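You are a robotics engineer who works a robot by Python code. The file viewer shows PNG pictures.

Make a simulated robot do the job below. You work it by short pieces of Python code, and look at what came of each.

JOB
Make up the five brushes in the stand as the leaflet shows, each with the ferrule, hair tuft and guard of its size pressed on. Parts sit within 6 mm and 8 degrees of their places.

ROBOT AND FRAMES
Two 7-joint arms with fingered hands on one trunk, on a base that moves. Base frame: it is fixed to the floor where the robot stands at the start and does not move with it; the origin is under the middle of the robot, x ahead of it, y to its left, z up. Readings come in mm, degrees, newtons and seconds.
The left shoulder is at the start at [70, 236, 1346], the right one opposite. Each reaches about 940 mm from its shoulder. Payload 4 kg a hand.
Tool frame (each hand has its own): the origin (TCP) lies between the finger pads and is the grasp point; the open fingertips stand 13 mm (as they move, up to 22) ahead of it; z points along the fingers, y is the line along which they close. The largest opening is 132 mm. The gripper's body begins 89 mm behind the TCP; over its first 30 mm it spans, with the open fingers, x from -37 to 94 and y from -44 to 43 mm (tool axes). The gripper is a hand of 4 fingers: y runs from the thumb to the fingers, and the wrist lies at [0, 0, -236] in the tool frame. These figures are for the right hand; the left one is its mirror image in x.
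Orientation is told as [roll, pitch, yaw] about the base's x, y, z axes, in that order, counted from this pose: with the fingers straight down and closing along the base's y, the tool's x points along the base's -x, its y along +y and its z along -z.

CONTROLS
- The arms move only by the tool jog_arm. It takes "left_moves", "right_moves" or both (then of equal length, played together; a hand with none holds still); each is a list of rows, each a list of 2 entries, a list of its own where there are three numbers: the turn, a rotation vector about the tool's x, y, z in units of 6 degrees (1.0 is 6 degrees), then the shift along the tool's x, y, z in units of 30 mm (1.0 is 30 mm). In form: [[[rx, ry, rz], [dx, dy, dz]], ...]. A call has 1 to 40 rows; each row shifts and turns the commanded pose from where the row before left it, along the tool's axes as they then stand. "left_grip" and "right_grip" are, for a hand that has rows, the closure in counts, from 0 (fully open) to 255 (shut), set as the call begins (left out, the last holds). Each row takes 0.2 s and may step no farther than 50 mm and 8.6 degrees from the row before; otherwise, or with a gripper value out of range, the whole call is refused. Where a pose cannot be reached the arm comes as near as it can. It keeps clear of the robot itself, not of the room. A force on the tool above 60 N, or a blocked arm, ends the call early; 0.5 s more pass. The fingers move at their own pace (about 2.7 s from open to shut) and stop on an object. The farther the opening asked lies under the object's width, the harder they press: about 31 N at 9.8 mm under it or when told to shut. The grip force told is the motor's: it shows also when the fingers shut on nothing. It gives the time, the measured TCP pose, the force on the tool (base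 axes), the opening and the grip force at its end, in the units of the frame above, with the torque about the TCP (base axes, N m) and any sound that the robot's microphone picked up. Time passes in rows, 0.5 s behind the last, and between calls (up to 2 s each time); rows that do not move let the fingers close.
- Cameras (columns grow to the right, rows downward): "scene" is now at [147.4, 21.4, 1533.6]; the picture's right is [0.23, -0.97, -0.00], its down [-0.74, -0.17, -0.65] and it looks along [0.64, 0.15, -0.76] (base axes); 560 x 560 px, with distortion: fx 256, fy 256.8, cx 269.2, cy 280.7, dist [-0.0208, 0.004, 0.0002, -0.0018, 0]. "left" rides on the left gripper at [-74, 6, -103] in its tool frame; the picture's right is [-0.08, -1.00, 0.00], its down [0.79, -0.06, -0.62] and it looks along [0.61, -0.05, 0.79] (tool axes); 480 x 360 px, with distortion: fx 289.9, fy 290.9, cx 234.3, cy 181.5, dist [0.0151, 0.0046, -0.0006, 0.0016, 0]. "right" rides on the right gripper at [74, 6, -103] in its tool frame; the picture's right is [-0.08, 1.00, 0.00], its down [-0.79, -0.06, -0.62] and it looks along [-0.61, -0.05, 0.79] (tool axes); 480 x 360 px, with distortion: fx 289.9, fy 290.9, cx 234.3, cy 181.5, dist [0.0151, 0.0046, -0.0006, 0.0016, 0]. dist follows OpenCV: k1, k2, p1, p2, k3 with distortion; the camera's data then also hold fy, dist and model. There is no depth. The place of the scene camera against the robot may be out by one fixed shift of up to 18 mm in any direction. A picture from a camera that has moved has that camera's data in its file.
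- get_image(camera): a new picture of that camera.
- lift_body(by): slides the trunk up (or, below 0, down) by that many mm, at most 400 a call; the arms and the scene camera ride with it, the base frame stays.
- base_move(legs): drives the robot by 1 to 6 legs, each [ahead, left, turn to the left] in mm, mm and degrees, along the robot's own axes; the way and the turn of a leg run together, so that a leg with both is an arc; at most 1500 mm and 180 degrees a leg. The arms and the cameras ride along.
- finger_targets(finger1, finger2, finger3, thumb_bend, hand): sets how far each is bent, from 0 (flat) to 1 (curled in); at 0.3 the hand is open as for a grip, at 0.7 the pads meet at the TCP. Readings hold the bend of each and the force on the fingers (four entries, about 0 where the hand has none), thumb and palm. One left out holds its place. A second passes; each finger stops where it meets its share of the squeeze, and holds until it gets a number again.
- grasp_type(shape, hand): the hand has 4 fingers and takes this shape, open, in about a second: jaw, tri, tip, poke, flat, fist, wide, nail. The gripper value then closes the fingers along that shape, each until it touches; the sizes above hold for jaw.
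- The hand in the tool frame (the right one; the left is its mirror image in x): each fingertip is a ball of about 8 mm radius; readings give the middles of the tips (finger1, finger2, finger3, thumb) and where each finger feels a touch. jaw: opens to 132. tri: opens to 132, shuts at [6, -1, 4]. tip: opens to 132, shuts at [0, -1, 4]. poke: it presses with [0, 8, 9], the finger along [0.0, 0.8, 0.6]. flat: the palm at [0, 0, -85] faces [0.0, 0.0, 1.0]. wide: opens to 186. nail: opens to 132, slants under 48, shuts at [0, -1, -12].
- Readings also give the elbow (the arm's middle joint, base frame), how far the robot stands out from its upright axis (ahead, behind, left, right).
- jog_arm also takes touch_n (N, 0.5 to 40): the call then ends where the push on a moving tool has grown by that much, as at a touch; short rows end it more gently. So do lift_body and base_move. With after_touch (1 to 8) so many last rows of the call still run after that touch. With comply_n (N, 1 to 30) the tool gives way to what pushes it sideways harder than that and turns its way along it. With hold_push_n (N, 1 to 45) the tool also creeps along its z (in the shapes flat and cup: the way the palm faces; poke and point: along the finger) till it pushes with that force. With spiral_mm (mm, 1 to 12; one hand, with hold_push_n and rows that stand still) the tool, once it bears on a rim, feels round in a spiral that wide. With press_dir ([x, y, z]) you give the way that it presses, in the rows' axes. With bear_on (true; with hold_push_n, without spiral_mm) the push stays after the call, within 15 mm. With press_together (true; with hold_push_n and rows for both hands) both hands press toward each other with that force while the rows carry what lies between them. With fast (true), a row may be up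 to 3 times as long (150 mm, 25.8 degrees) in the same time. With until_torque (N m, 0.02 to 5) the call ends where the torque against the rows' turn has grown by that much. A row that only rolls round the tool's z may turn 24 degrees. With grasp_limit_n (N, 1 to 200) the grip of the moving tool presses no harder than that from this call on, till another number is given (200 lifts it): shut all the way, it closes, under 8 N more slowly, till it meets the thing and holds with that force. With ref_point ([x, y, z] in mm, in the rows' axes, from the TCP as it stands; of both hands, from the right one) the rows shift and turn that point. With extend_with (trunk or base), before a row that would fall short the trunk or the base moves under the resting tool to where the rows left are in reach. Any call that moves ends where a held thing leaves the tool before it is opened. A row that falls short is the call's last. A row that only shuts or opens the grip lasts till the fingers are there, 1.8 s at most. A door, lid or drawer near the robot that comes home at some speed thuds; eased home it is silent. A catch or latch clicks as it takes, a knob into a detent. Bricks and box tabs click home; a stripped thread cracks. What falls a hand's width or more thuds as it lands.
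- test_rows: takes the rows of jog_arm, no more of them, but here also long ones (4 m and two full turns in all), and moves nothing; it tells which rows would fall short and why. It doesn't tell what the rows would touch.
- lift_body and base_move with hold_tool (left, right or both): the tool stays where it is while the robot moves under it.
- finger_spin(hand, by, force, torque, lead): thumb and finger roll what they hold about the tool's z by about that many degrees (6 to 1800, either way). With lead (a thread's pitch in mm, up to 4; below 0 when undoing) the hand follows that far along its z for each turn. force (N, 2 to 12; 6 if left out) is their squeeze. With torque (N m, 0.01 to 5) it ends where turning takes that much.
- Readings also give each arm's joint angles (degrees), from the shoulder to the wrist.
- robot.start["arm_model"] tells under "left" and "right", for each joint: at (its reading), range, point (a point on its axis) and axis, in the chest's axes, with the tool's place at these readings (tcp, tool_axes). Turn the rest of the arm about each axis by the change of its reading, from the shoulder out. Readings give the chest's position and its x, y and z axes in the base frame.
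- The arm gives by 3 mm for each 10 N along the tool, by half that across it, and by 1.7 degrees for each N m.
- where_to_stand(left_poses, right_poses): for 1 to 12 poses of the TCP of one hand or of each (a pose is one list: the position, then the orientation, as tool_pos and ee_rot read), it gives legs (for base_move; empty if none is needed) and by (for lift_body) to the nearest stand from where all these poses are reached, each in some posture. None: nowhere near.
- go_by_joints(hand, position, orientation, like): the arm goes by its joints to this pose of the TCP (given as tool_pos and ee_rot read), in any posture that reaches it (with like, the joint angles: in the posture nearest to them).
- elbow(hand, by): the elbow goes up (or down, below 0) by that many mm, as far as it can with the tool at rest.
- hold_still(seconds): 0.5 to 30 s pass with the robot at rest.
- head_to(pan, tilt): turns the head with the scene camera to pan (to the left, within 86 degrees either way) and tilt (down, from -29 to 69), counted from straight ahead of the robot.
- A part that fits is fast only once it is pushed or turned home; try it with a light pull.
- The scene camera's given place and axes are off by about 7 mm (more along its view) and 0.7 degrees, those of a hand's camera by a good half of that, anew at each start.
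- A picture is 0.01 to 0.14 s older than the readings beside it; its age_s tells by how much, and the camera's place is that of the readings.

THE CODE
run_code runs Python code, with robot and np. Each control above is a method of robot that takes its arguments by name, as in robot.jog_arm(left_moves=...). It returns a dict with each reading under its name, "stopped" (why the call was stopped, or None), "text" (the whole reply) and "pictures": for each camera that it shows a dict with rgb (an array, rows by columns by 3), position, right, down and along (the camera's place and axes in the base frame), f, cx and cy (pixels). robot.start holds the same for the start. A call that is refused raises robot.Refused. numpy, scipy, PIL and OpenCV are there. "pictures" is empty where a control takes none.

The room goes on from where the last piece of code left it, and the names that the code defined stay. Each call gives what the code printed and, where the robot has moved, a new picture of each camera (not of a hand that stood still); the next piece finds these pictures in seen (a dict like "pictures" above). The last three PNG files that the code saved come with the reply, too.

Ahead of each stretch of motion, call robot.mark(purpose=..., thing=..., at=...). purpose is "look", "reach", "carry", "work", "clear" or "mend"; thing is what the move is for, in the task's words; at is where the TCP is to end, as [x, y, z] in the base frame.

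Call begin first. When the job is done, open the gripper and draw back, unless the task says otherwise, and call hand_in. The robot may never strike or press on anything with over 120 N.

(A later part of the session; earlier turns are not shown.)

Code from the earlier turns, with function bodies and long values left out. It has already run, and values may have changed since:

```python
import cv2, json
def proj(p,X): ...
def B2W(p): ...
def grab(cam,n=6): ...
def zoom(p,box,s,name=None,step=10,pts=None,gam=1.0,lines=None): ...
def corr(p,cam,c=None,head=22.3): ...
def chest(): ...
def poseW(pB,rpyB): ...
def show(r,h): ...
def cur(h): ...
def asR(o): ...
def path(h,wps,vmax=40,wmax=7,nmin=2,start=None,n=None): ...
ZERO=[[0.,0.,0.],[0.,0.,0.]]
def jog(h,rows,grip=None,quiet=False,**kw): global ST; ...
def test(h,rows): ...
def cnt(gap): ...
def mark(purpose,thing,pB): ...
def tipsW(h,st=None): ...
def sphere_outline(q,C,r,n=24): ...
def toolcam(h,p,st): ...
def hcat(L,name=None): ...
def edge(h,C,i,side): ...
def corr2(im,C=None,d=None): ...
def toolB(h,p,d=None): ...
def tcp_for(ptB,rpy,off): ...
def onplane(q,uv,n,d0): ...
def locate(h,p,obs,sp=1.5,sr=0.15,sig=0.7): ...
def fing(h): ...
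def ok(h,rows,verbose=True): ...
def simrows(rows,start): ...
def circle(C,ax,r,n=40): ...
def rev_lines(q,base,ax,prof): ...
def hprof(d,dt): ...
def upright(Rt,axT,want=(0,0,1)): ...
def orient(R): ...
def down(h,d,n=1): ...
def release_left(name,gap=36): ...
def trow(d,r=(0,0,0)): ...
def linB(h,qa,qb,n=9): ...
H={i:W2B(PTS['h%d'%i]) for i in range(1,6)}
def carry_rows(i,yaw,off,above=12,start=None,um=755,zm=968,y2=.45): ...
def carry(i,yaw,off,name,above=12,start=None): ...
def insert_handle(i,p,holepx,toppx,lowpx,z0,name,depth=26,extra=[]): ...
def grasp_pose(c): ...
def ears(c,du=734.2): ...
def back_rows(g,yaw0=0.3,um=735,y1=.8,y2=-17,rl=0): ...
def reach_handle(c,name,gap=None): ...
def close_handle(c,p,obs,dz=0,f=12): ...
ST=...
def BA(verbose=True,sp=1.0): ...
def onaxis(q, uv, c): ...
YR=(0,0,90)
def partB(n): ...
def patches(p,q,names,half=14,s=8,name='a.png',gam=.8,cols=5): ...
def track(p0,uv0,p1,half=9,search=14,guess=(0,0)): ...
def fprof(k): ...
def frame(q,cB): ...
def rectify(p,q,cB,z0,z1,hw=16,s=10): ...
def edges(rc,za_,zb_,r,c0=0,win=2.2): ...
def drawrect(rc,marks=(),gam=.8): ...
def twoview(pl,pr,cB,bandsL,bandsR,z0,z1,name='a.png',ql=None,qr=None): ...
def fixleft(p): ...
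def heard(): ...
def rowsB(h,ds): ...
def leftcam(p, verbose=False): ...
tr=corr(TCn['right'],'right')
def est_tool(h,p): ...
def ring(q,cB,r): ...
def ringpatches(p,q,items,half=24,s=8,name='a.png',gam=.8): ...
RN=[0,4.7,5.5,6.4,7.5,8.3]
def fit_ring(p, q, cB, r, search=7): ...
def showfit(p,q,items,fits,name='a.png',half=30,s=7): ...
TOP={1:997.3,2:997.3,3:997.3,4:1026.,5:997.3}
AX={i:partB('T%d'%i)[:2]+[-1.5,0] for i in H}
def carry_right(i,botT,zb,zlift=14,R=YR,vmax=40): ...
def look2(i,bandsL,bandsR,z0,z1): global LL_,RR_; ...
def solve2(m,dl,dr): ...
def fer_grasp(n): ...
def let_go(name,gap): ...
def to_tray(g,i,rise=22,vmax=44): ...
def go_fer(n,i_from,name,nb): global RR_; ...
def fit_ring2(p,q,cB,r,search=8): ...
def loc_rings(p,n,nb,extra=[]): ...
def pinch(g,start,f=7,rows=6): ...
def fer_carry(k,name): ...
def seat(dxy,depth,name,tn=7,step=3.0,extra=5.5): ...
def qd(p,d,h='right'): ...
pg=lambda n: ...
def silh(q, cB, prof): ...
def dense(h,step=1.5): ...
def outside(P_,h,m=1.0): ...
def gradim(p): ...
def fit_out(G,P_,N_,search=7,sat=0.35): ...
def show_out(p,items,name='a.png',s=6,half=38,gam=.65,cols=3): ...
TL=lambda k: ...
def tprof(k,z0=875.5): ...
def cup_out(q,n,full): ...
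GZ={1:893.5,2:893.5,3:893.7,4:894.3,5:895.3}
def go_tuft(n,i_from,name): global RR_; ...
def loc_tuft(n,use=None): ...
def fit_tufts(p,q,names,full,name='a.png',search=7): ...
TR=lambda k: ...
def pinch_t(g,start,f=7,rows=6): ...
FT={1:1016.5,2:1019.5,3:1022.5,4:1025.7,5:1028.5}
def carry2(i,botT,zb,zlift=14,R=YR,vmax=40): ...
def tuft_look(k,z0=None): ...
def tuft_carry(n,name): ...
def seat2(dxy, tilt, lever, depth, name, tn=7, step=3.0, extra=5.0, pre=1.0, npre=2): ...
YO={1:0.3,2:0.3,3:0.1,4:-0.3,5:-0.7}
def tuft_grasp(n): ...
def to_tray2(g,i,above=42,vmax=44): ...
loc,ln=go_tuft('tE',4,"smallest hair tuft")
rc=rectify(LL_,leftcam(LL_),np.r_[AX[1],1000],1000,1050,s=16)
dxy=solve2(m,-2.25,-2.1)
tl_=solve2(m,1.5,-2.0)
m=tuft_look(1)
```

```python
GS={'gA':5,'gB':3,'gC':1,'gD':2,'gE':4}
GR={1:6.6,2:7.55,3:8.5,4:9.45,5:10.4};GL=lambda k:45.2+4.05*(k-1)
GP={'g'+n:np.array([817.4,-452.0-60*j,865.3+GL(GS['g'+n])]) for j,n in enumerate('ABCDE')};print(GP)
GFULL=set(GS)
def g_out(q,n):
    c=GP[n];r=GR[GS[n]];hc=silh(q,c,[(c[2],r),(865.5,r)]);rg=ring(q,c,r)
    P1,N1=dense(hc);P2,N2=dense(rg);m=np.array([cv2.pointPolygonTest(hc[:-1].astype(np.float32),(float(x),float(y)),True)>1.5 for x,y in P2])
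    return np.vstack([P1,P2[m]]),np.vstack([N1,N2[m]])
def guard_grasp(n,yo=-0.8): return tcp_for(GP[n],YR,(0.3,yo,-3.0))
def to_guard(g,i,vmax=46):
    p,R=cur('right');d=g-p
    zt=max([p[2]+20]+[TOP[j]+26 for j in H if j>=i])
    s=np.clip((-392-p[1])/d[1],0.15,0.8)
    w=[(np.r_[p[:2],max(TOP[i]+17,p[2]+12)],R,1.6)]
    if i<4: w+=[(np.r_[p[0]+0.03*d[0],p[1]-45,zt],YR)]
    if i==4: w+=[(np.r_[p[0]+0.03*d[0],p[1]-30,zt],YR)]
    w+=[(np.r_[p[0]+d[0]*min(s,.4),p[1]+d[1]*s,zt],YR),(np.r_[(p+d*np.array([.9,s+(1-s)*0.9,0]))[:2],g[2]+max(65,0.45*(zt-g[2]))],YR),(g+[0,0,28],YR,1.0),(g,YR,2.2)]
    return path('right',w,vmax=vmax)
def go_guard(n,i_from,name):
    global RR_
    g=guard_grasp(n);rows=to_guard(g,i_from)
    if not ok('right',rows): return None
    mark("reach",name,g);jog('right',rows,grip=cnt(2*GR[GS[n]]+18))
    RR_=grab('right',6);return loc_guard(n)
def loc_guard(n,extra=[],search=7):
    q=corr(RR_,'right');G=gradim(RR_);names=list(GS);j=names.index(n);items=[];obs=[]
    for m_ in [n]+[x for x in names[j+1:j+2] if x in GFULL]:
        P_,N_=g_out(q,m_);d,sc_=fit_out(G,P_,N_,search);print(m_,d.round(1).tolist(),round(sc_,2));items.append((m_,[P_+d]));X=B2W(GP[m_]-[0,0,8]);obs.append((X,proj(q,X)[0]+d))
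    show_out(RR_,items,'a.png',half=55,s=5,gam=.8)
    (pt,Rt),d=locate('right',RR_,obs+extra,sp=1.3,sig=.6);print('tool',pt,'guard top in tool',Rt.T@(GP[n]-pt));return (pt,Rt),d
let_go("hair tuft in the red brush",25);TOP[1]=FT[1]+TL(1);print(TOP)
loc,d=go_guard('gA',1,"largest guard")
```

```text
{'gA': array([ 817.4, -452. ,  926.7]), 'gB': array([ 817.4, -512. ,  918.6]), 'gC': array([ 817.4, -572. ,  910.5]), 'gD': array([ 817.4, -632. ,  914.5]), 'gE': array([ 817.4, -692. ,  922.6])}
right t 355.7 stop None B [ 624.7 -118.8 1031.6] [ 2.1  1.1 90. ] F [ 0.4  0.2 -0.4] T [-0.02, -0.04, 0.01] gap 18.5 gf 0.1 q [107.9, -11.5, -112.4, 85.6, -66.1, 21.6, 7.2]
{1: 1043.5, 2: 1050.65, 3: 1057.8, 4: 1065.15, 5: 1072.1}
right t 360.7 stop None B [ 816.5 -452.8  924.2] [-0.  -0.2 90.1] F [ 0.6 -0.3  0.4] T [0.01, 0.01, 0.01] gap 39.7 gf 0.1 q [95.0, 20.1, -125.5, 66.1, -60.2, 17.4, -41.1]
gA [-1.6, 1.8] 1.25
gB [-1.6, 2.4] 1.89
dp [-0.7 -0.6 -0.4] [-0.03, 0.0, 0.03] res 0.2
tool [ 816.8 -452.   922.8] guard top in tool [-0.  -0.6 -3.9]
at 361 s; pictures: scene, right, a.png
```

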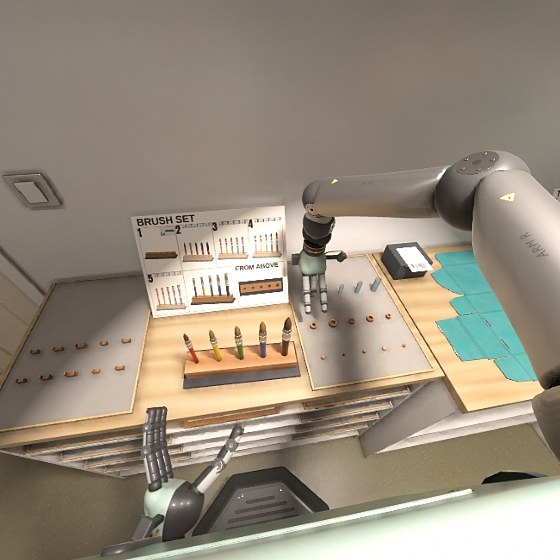

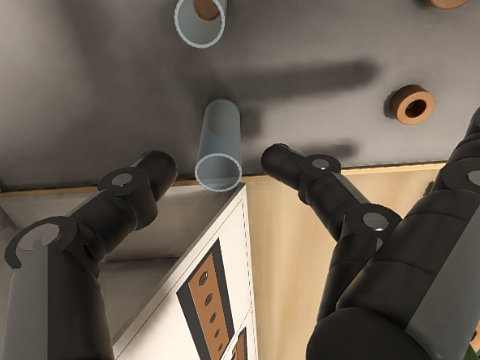

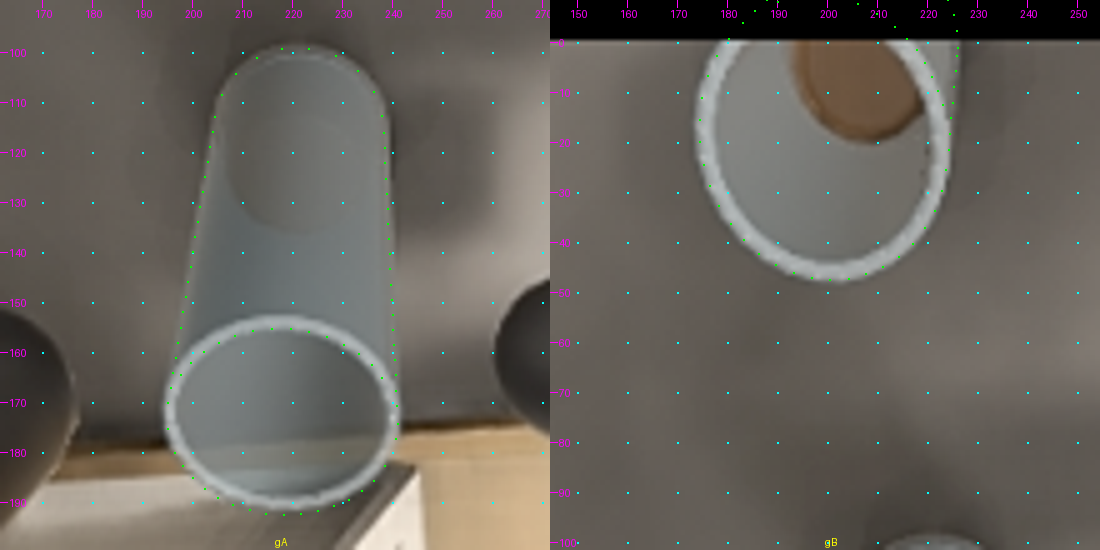

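```python
GL=lambda k:44.0+4.05*(k-1)
for n in GP: GP[n][2]=865.5+GL(GS[n])
def pinch_g(g,start,f=7,rows=7):
    jog('right',path('right',[(g,YR)],start=start,n=2),quiet=True)
    A=grab('right',3)
    jog('right',[ZERO]*rows,grip=255,grasp_limit_n=f);fing('right')
    Bp=grab('right',3)
    hcat([zoom(x,(180,90,260,200),5,gam=.8,pts=proj(tr,[(0.3,-0.8,-3)])) for x in(A,Bp)],'b.png')
    tc=ST.get('right_touch');ff=ST['right_finger forces']
    dx=(tc[1][0]+tc[3][0])/2 if tc and tc[1] and tc[3] else 9
    print('dx',dx);return abs(dx)<2.0 and ff[1]>2
def guard_look(k,z0=None,z1=None):
    ft=FT[k];tp=ft+TL(k)
    return look2(k,{'neck':(ft-8,ft-2,RN[k]),'belly':(ft+8,ft+12,TR(k)),'gbot':(tp+8,tp+13,GR[k]),'gup':(tp+25,tp+30,GR[k])},{'belly':(ft+6,ft+12,TR(k))},z0 or ft-20,z1 or tp+GL(k)+12)
def guard_carry(n,name):
    k=GS[n];botT=np.array([0.3,-0.8,GL(k)-3.0]);GFULL.discard(n)
    end,rows=carry2(k,botT,TOP[k]+5,zlift=17,vmax=42)
    if ok('right',rows):
        mark("carry",name,end-[0,0,TL(k)+17]);jog('right',rows);fing('right');return guard_look(k)
loc,d=loc_guard('gA')
if pinch_g(guard_grasp('gA'),loc): m=guard_carry('gA',"largest guard to the black brush")
```

```text
gA [-1.8, -0.0] 1.22
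gB [-1.8, 3.2] 1.83
dp [-0.9 -1.1  1.4] [-0.01, 0.02, 0.01] res 0.4
tool [ 816.6 -452.5  924.5] guard top in tool [-0.5 -0.8 -1.2]
right t 364.2 stop None B [ 817.7 -451.6  922. ] [-0.  -0.2 90.1] F [ 0.2  0.1 -0.4] T [0.05, -0.03, 0.0] gap 19.1 gf 7.3 q [94.7, 19.9, -125.5, 65.8, -60.0, 17.3, -41.2]
ff [0.0, 6.1, 0.0, 0.0, 6.1, 0.1] tips [[22.7, 79.1, 1.4], [0.0, 18.1, 4.8], [-22.9, 82.9, 1.3], [-0.2, -17.7, 3.3]] touch [None, [0.0, 11.9, 4.7], None, [0.4, -10.2, 2.6]] bend [0.24, 0.64, 0.19, 0.65]
dx 0.2
right t 367.3 stop None B [ 617.7 -343.6 1134.3] [ 0.  -0.1 90.1] F [-0.4 -0.2  0.4] T [0.04, -0.02, 0.0] gap 19.0 gf 6.8 q [122.8, 27.2, -111.2, 119.8, -70.9, 22.3, 0.6]
ff [0.0, 6.1, 0.0, 0.0, 6.1, 0.0] tips [[22.7, 79.4, 3.1], [0.0, 18.1, 4.8], [-22.9, 82.9, 1.3], [-0.2, -17.7, 3.3]] touch [None, [0.3, 11.9, 4.5], None, [-0.1, -10.8, 2.1]] bend [0.25, 0.64, 0.19, 0.65]
L neck c 0.40 r 8.50 | L belly c 0.43 r 7.30 | L gbot c 0.84 r 10.55 | L gup c 0.55 r 9.96 | [-0.65, -0.76, 0.0]
R belly c 1.95 r 8.11 | [0.99, -0.16, 0.0]
at 367 s; pictures: scene, right, b.png, a.png
```

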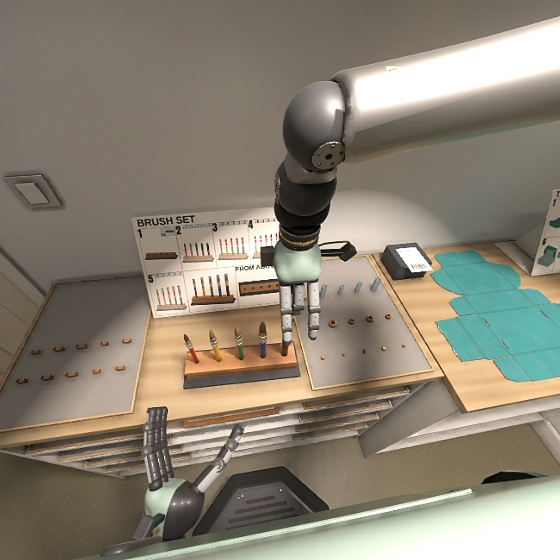

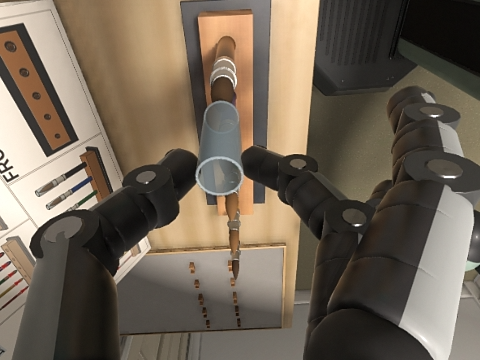

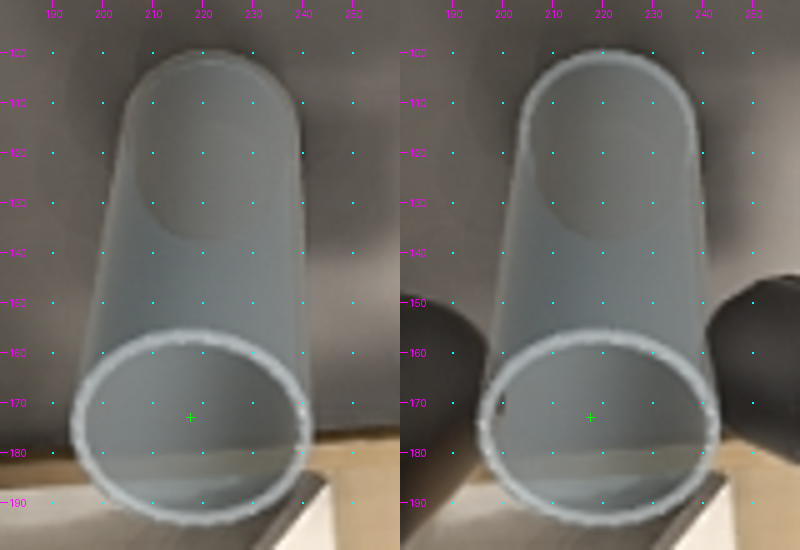

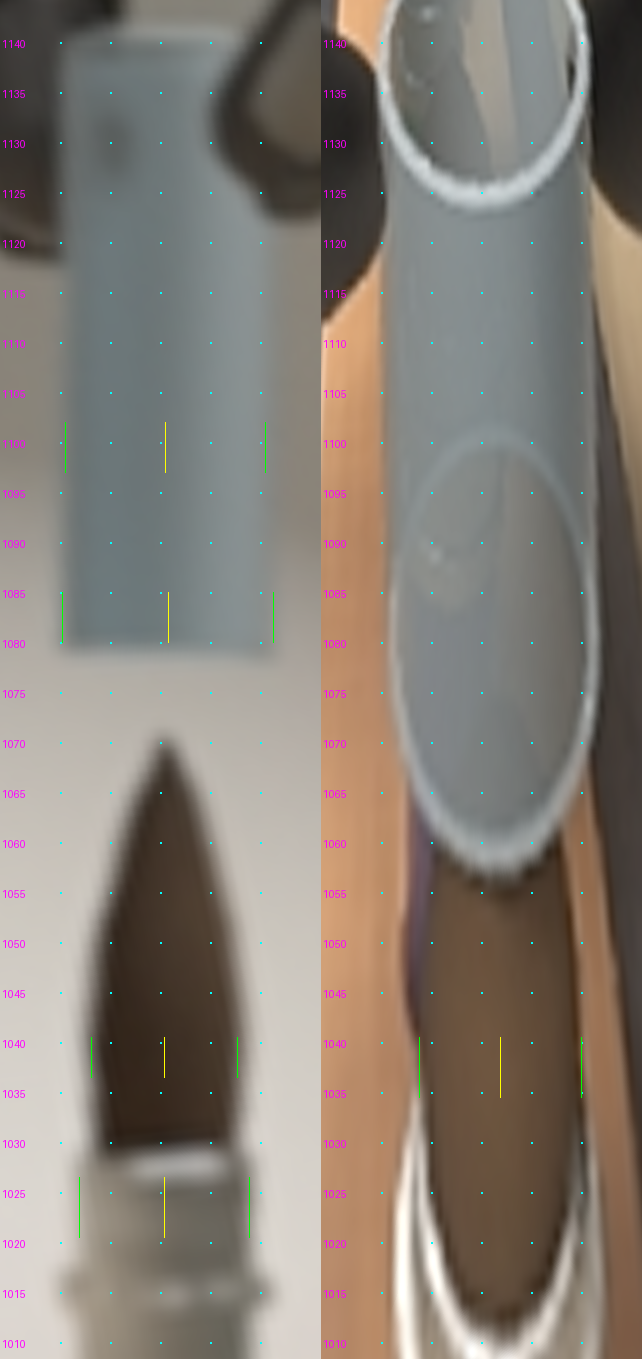

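```python
dxy=solve2(m,-0.4,0.4);print(dxy)
def guard_after(k):
    ft=FT[k];return look2(k,{'mid':(996,1001,RN[k]),'g':(ft,ft+6,GR[k])},{'g':(ft+6,ft+12,GR[k])},985,ft+GL(k))
sn=seat2(dxy,(-0.8,0),57,61,"largest guard on the black brush",step=4.8,extra=6.5,pre=5);m=guard_after(5)
```

```text
[0.4 0.2]
right t 371.7 stop stopped in row 19 (right hand): the force on the tool changed by as much as was asked; the commanded pose now lies on the row's line, as far along as the tool got B [ 620.3 -344.1 1071.9] [ 0.6  0.3 90.1] F [-0.  -0.5  2. ] T [0.0, 0.01, -0.02] gap 19.3 gf 6.9 q [115.3, 25.9, -114.5, 118.6, -68.1, 14.4, 0.1]
ff [0.0, 6.8, 0.0, 0.0, 6.8, 0.0] tips [[22.7, 79.4, 3.1], [-0.2, 17.4, 5.2], [-22.9, 82.9, 1.3], [-0.2, -17.7, 3.3]] touch [None, [-0.1, 11.7, 5.6], None, [-0.3, -11.9, 3.0]] bend [0.25, 0.65, 0.19, 0.65]
['heard: snap'] travel 62.4
L mid c -0.69 r 8.69 | L g c -0.35 r 10.25 | [-0.65, -0.76, 0.0]
R g c 1.03 r 10.55 | [0.99, -0.14, 0.0]
at 372 s; pictures: scene, right, a.png
```

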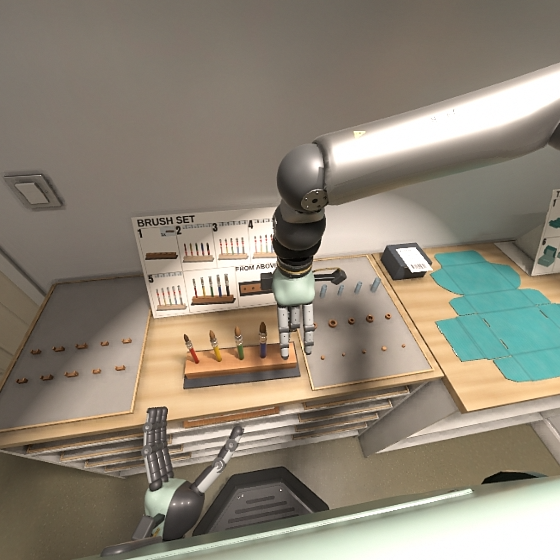

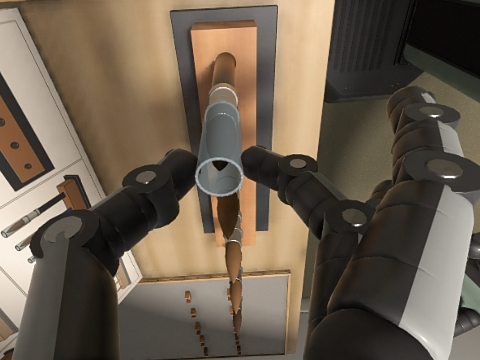

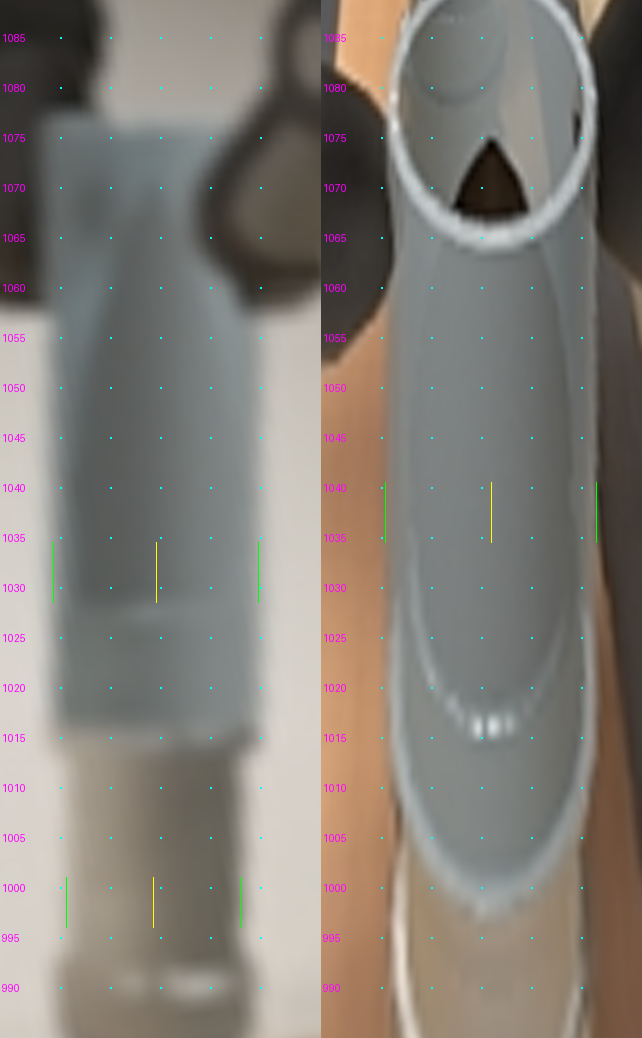

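```python
L_a=LL_
mark("work","light pull on the black brush's guard",cur('right')[0])
jog('right',down('right',-4.2,2),touch_n=4)
L_b=grab('left',8)
ims=[drawrect(rectify(p,leftcam(p),np.r_[AX[5],1000],965,1045,s=8)) for p in (L_a,L_b)];hcat(ims,'a.png')
```

```text
right t 372.5 stop None B [ 620.  -343.8 1074. ] [ 0.6  0.3 90.1] F [-0.4 -0.3  0.4] T [0.01, 0.03, 0.02] gap 18.9 gf 7.4 q [115.7, 25.9, -114.2, 118.6, -68.4, 15.0, 0.2]
at 373 s; pictures: scene, right, a.png
```

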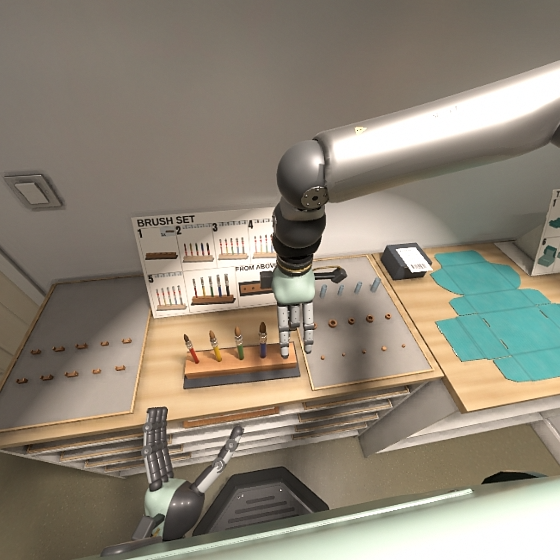

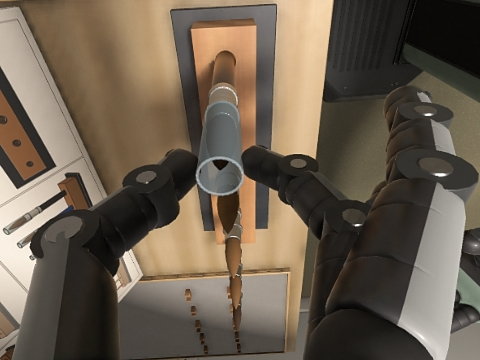

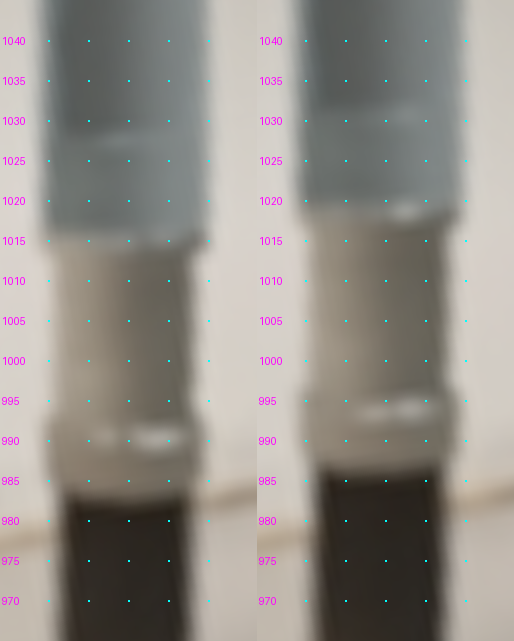

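```python
jog('right',down('right',3.5,2))
let_go("guard on the black brush",36);TOP[5]=FT[5]-12+GL(5)
loc,d=go_guard('gB',5,"middle-sized guard")
```

```text
right t 373.2 stop None B [ 618.7 -343.8 1072. ] [ 0.6  0.3 90.1] F [ 0.9 -0.9 -0.3] T [-0.01, 0.01, 0.06] gap 19.0 gf 6.6 q [115.4, 25.9, -114.4, 118.7, -68.3, 14.5, 0.3]
right t 375.1 stop None B [ 619.2 -345.5 1073.7] [ 0.6  0.3 90.1] F [-0.6 -0.1 -1.2] T [0.02, -0.01, -0.01] gap 33.9 gf 0.1 q [115.5, 26.0, -114.3, 118.7, -68.4, 14.6, 0.2]
right t 378.1 stop None B [ 816.3 -511.9  913.2] [ 0.3  0.1 90. ] F [-0.   0.4  0.2] T [0.03, 0.01, -0.03] gap 34.0 gf 0.2 q [93.8, 25.4, -125.9, 64.6, -60.0, 17.2, -47.6]
gB [-3.0, 0.4] 1.14
gC [-3.4, 1.2] 1.71
dp [-1.3 -0.3  0.2] [-0.02, 0.03, 0.03] res 0.2
tool [ 815.6 -512.   912.9] guard top in tool [ 0.1 -1.8 -4.7]
at 378 s; pictures: scene, right, a.png
```

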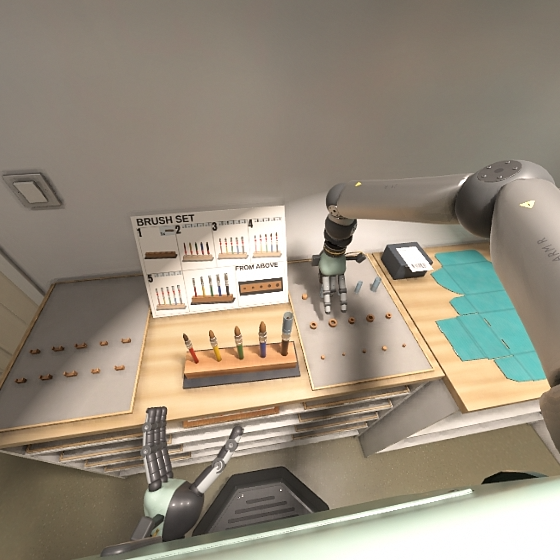

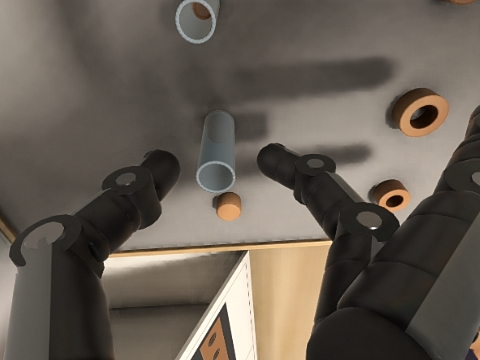

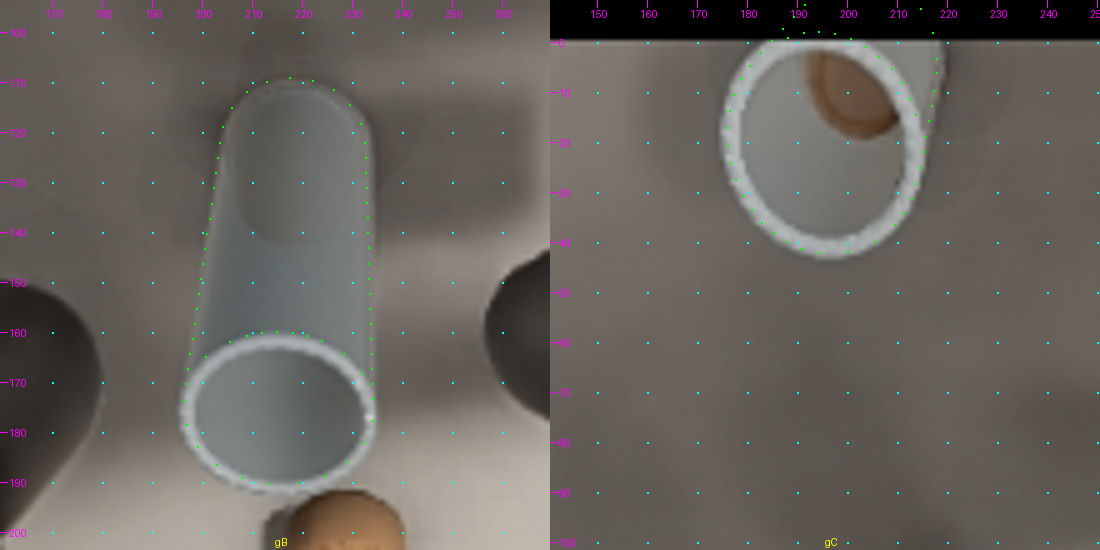

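```python
if pinch_g(guard_grasp('gB',-0.4),loc): m=guard_carry('gB',"guard to the green brush")
```

```text
right t 381.2 stop None B [ 817.5 -511.2  914.9] [-0.2 -0.3 90. ] F [ 0.3 -0.1  0.3] T [-0.03, -0.01, 0.01] gap 11.8 gf 3.1 q [93.9, 26.0, -125.6, 65.3, -59.5, 16.8, -47.5]
ff [0.0, 3.6, 0.0, 0.0, 3.6, 0.0] tips [[23.0, 85.5, -0.1], [0.2, 15.0, 5.8], [-23.3, 89.2, -1.6], [0.0, -17.1, 4.8]] touch [None, [1.1, 8.9, 6.9], None, [1.0, -9.3, 4.0]] bend [0.19, 0.66, 0.15, 0.66]
dx 1.05
right t 384.8 stop None B [ 621.8 -233.  1111.9] [ 0.2  0.2 90. ] F [-0.8  0.4  0.6] T [0.01, -0.01, 0.0] gap 11.3 gf 4.1 q [118.5, 9.0, -109.4, 107.8, -67.6, 22.4, 8.1]
ff [0.0, 4.2, 0.0, 0.1, 4.4, 0.0] tips [[22.7, 86.9, -1.2], [-0.5, 14.0, 6.8], [-21.9, 86.8, -0.8], [-0.5, -16.0, 3.7]] touch [None, [2.4, 9.0, 6.5], None, [1.1, -9.2, 3.9]] bend [0.18, 0.66, 0.17, 0.66]
L neck c 0.78 r 6.45 | L belly c 0.85 r 5.94 | L gbot c 0.87 r 7.86 | L gup c 1.00 r 7.61 | [-0.42, -0.91, 0.0]
R belly c -0.18 r 6.52 | [0.99, -0.16, 0.0]
at 385 s; pictures: scene, right, b.png, a.png
```

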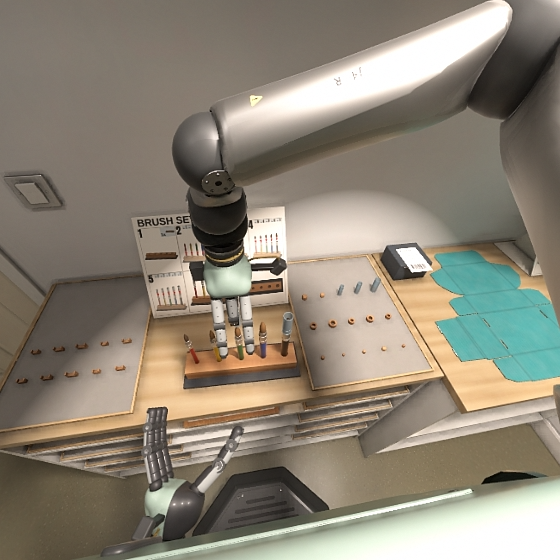

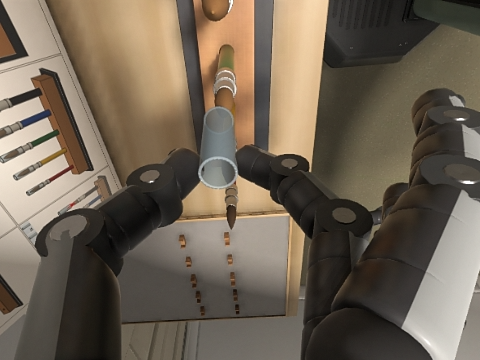

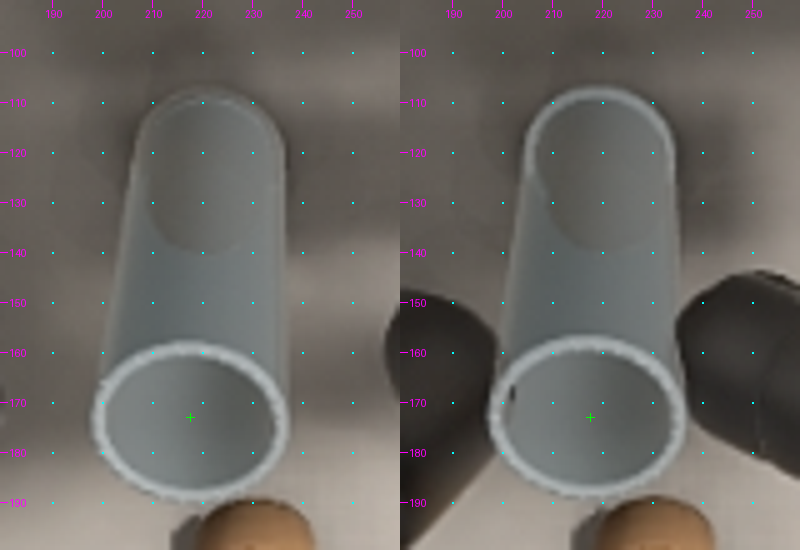

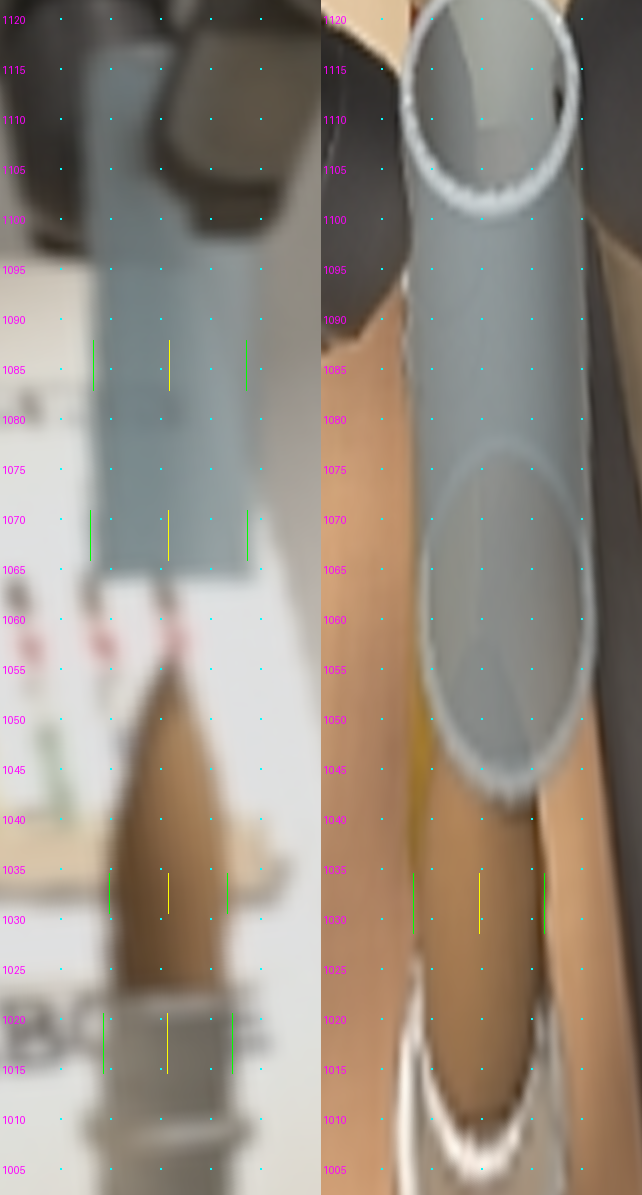

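```python
dxy=solve2(m,-0.45,-2.8);tl_=solve2(m,-1.2,-2.0);print(dxy,tl_)
sn=seat2(dxy,(tl_[0],tl_[1]*.7),48,53.5,"guard on the green brush",step=4.8,extra=6,pre=6);m=guard_after(3)
```

```text
[-2.6  1.7] [-1.7  2.1]
right t 389.0 stop stopped in row 17 (right hand): the force on the tool changed by as much as was asked; the commanded pose now lies on the row's line, as far along as the tool got B [ 621.6 -230.4 1055.8] [ 1.6 -1.5 90. ] F [ 0.2 -0.1  2.4] T [-0.02, -0.05, 0.0] gap 13.2 gf 6.6 q [111.9, 9.0, -112.3, 106.8, -64.3, 16.8, 7.0]
ff [0.1, 7.2, 0.0, 0.0, 7.7, 0.0] tips [[23.1, 79.2, 2.6], [0.8, 13.5, 4.6], [-22.8, 77.6, 3.2], [0.2, -15.7, 3.1]] touch [None, [2.3, 9.1, 5.0], None, [0.4, -8.3, 2.5]] bend [0.26, 0.67, 0.26, 0.66]
['heard: snap'] travel 56.1
L mid c -0.24 r 6.65 | L g c 0.11 r 8.09 | [-0.42, -0.91, 0.0]
R g c 0.61 r 8.67 | [0.99, -0.12, 0.0]
at 389 s; pictures: scene, right, a.png
```

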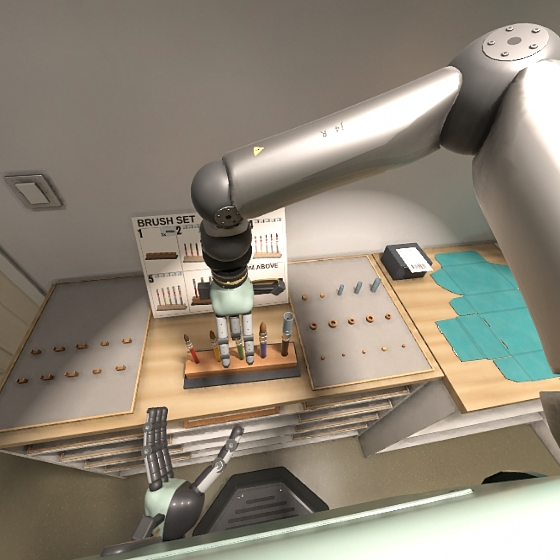

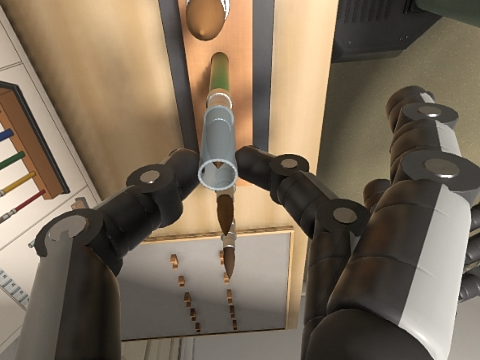

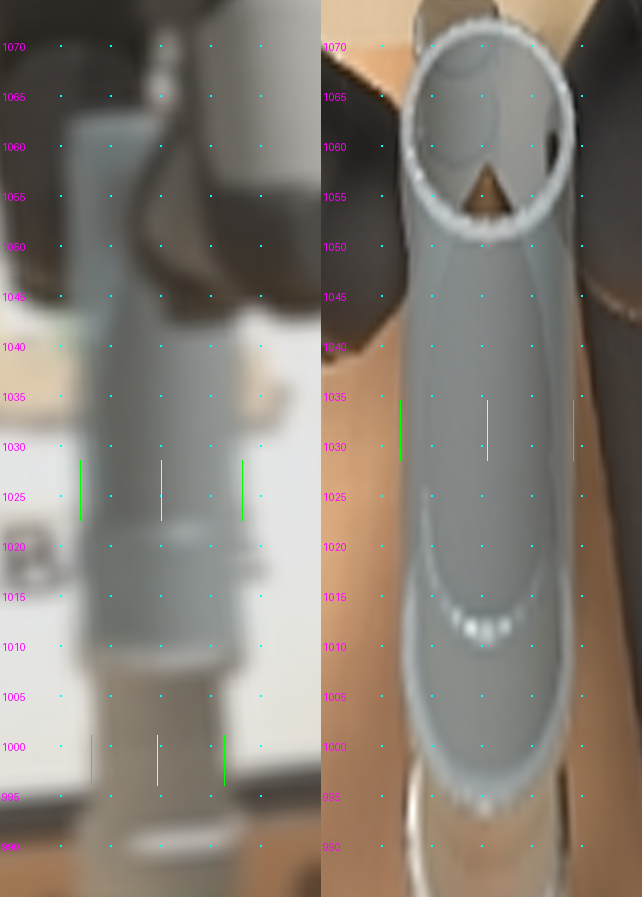

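```python
let_go("guard on the green brush",33);TOP[3]=FT[3]-12+GL(3)
loc,d=go_guard('gC',3,"smallest guard")
```

```text
right t 391.4 stop None B [ 621.  -232.4 1055.3] [ 1.6 -1.4 90. ] F [ 0.5  0.5 -0.3] T [-0.01, 0.02, -0.01] gap 32.5 gf 0.1 q [111.9, 9.2, -112.3, 107.0, -64.3, 16.7, 6.9]
right t 395.7 stop None B [ 817.2 -571.   907.5] [ 0.  0. 90.] F [ 0.2 -1.   0. ] T [0.02, 0.01, 0.0] gap 31.0 gf 0.1 q [91.9, 30.0, -125.8, 60.7, -59.3, 17.7, -55.2]
gC [-1.2, -0.8] 1.11
gD [-1.2, -0.8] 1.56
dp [-0.4  0.2  0.3] [0.01, 0.01, 0.03] res 0.2
tool [ 816.8 -572.   905.8] guard top in tool [ 0.  -0.6 -3.7]
at 396 s; pictures: scene, right, a.png
```

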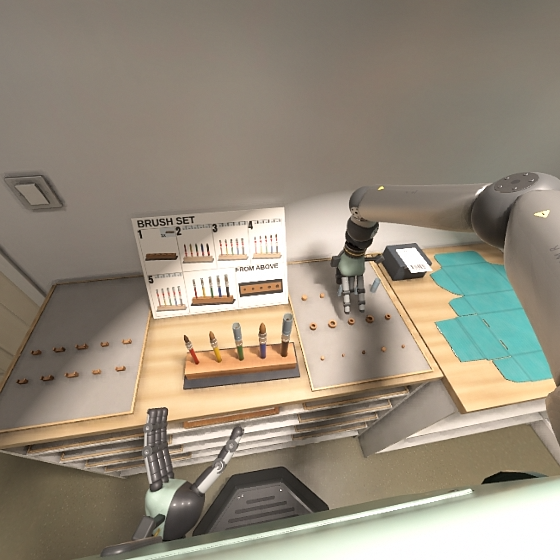

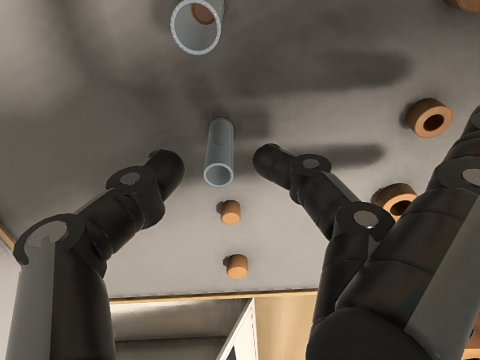

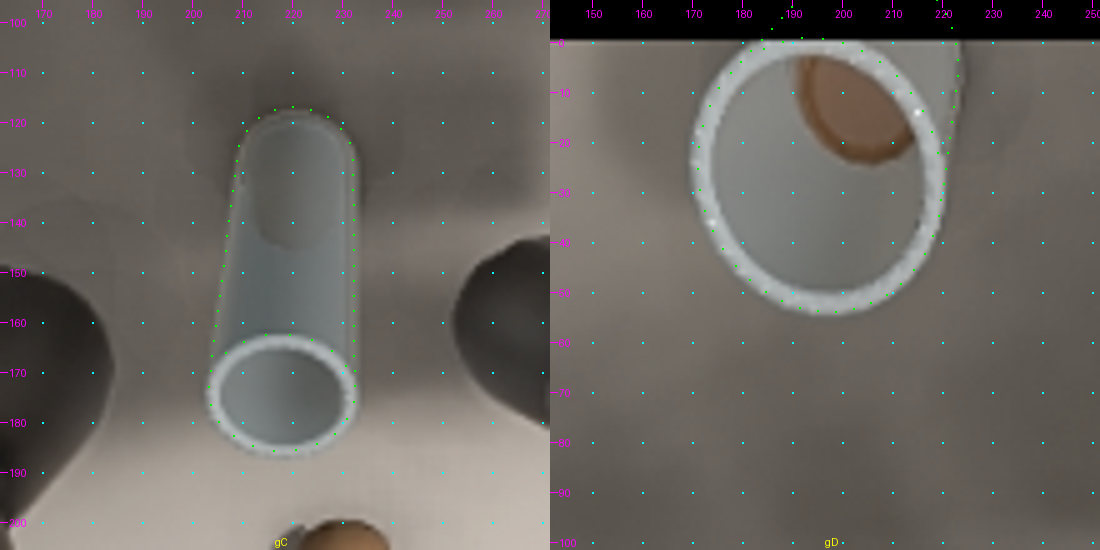

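```python
if pinch_g(tcp_for(GP['gC'],YR,(0.0,-0.5,-3.3)),loc): m=guard_carry('gC',"smallest guard to the red brush")
```

```text
right t 398.9 stop None B [ 816.8 -571.3  906.9] [ 0.  0. 90.] F [ 0.2 -0.2 -0.1] T [-0.01, -0.01, 0.0] gap 10.1 gf 3.7 q [92.0, 30.1, -125.8, 61.1, -59.4, 17.5, -55.0]
ff [0.0, 3.5, 0.0, 0.0, 3.7, 0.0] tips [[22.5, 87.0, -0.4], [0.1, 13.4, 4.6], [-22.9, 87.9, -0.5], [0.4, -15.1, 3.4]] touch [None, [1.3, 6.3, 5.3], None, [1.8, -7.3, 4.1]] bend [0.18, 0.67, 0.17, 0.66]
dx 1.55
right t 404.1 stop None B [ 627.2 -120.6 1088.1] [-0.   0.3 89.9] F [ 0.  -0.7 -1.1] T [-0.03, 0.02, -0.01] gap 9.6 gf 7.8 q [113.8, -9.1, -108.4, 88.9, -68.4, 23.8, 8.4]
ff [0.0, 6.0, 0.1, 0.0, 6.3, 0.0] tips [[23.4, 76.9, 3.9], [0.0, 12.3, 5.0], [-23.4, 78.4, 4.3], [-0.2, -13.8, 2.7]] touch [None, [1.2, 6.3, 4.9], None, [0.0, -6.5, 3.8]] bend [0.27, 0.68, 0.26, 0.67]
L neck c 0.25 r 4.56 | L belly c 0.40 r 3.97 | L gbot c 1.64 r 6.59 | L gup c 1.81 r 6.79 | [-0.07, -1.0, 0.0]
R belly c -0.26 r 4.39 | [0.99, -0.16, 0.0]
at 404 s; pictures: scene, right, b.png, a.png
```

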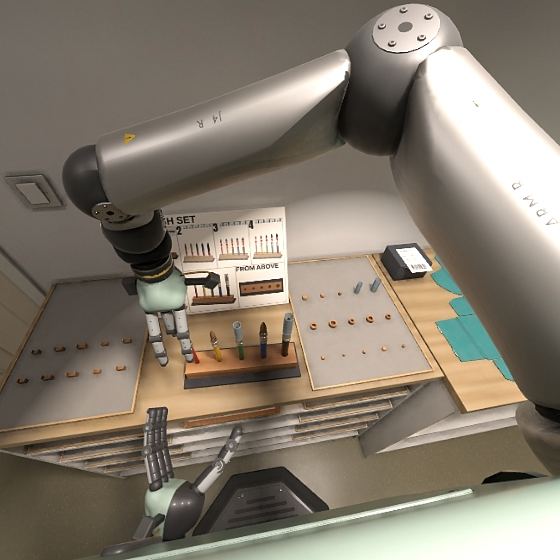

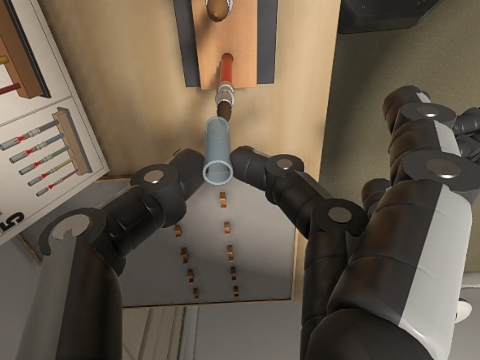

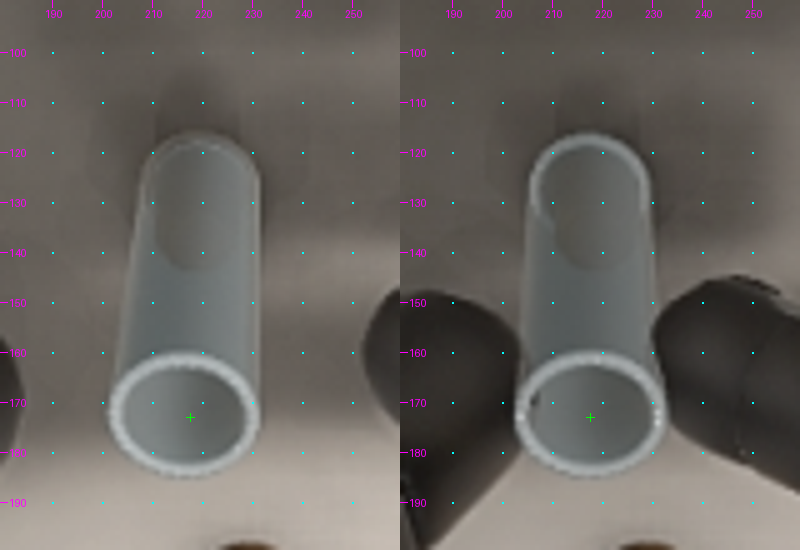

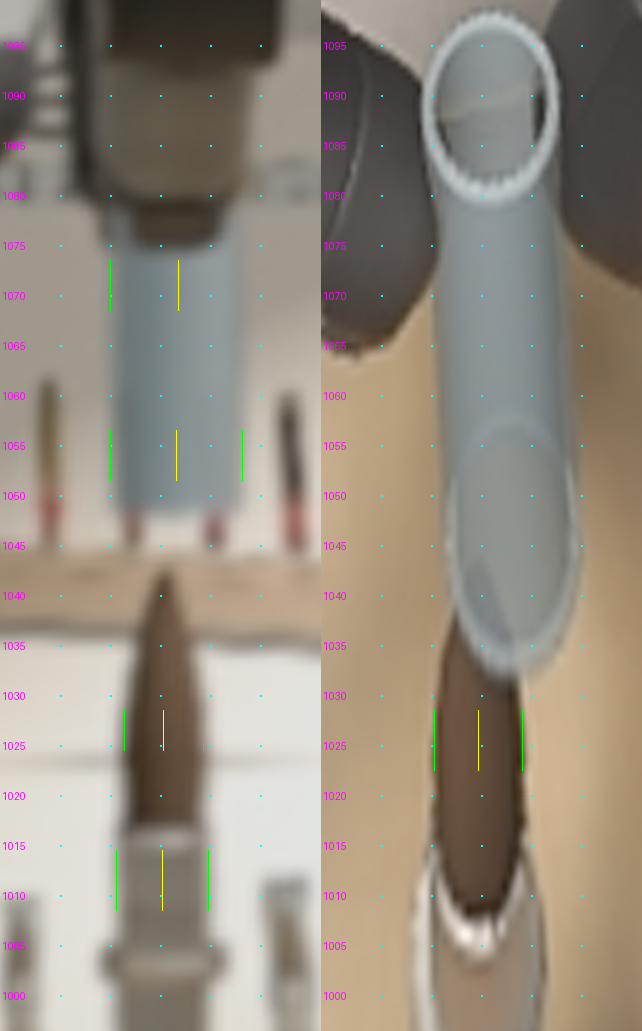

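```python
dxy=solve2(m,-1.3,-3.5);tl_=solve2(m,0.3,-3.0);print(dxy,tl_)
sn=seat2(dxy,(tl_[0],0),40.5,43.8,"smallest guard on the red brush",step=4.8,extra=6,pre=4.5);m=guard_after(1)
```

```text
[-3.3  1.6] [-3.1 -0.1]
right t 407.8 stop stopped in row 15 (right hand): the force on the tool changed by as much as was asked; the commanded pose now lies on the row's line, as far along as the tool got B [ 627.4 -119.8 1042.8] [ 3.2  0.2 89.9] F [-0.7 -0.7  2.7] T [0.02, -0.02, -0.01] gap 10.7 gf 6.9 q [108.4, -10.5, -111.5, 85.1, -66.4, 23.3, 6.1]
ff [0.1, 7.0, 0.1, 0.1, 7.3, 0.1] tips [[23.4, 76.9, 3.9], [0.0, 12.3, 5.0], [-23.4, 78.4, 4.3], [-0.2, -13.8, 2.7]] touch [None, [1.0, 6.7, 3.1], None, [0.0, -6.4, 3.2]] bend [0.27, 0.68, 0.26, 0.67]
['heard: snap'] travel 45.3
L mid c 0.34 r 4.37 | L g c 0.72 r 6.38 | [-0.07, -1.0, 0.0]
R g c -0.29 r 5.09 | [1.0, -0.08, 0.0]
at 408 s; pictures: scene, right, a.png
```

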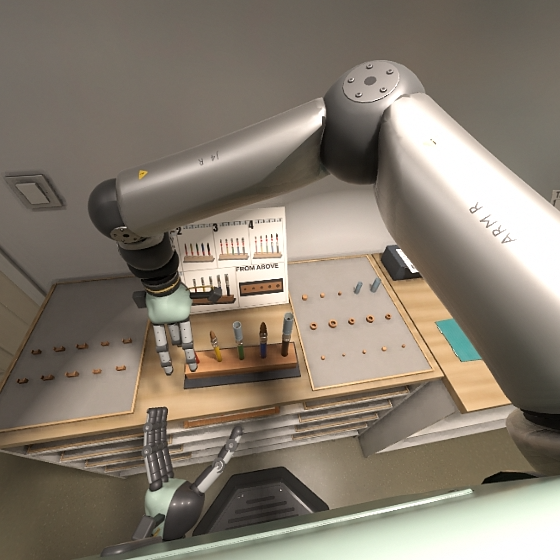

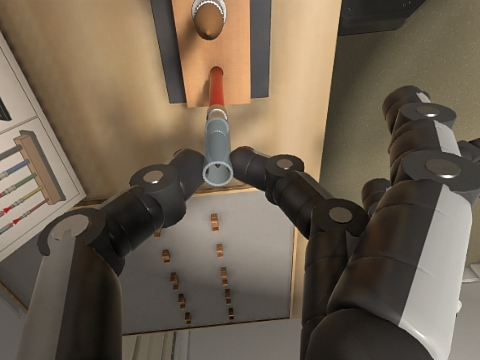

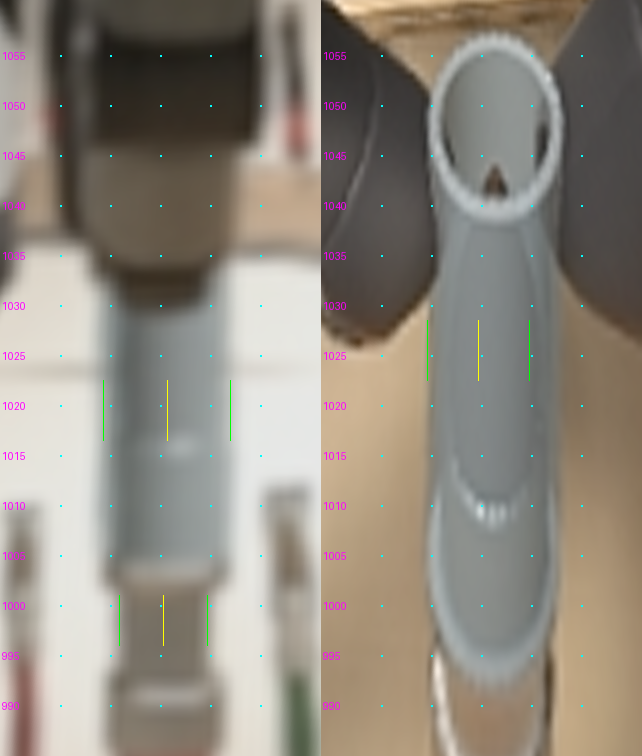

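```python
let_go("guard on the red brush",30);TOP[1]=FT[1]-12+GL(1)
loc,d=go_guard('gD',1,"second-smallest guard")
```

```text
right t 409.6 stop None B [ 627.3 -120.  1042.5] [ 3.3  0.2 89.9] F [ 0.  -0.2  0.5] T [0.01, 0.02, 0.0] gap 30.6 gf 0.1 q [108.4, -10.5, -111.5, 85.2, -66.4, 23.3, 6.2]
right t 414.8 stop None B [ 815.8 -630.1  912.5] [-0.3  0.  90. ] F [ 0.6 -0.2  1.2] T [-0.02, 0.02, 0.01] gap 33.9 gf 0.1 q [90.8, 34.2, -124.5, 56.3, -60.7, 18.5, -63.6]
gD [-3.0, 0.6] 1.13
gE [-4.4, 3.2] 1.48
dp [-1.5 -0.9  0.7] [-0.01, 0.03, -0.01] res 0.3
tool [ 815.9 -631.5  911.7] guard top in tool [ 0.5 -1.5 -1.8]
at 415 s; pictures: scene, right, a.png
```

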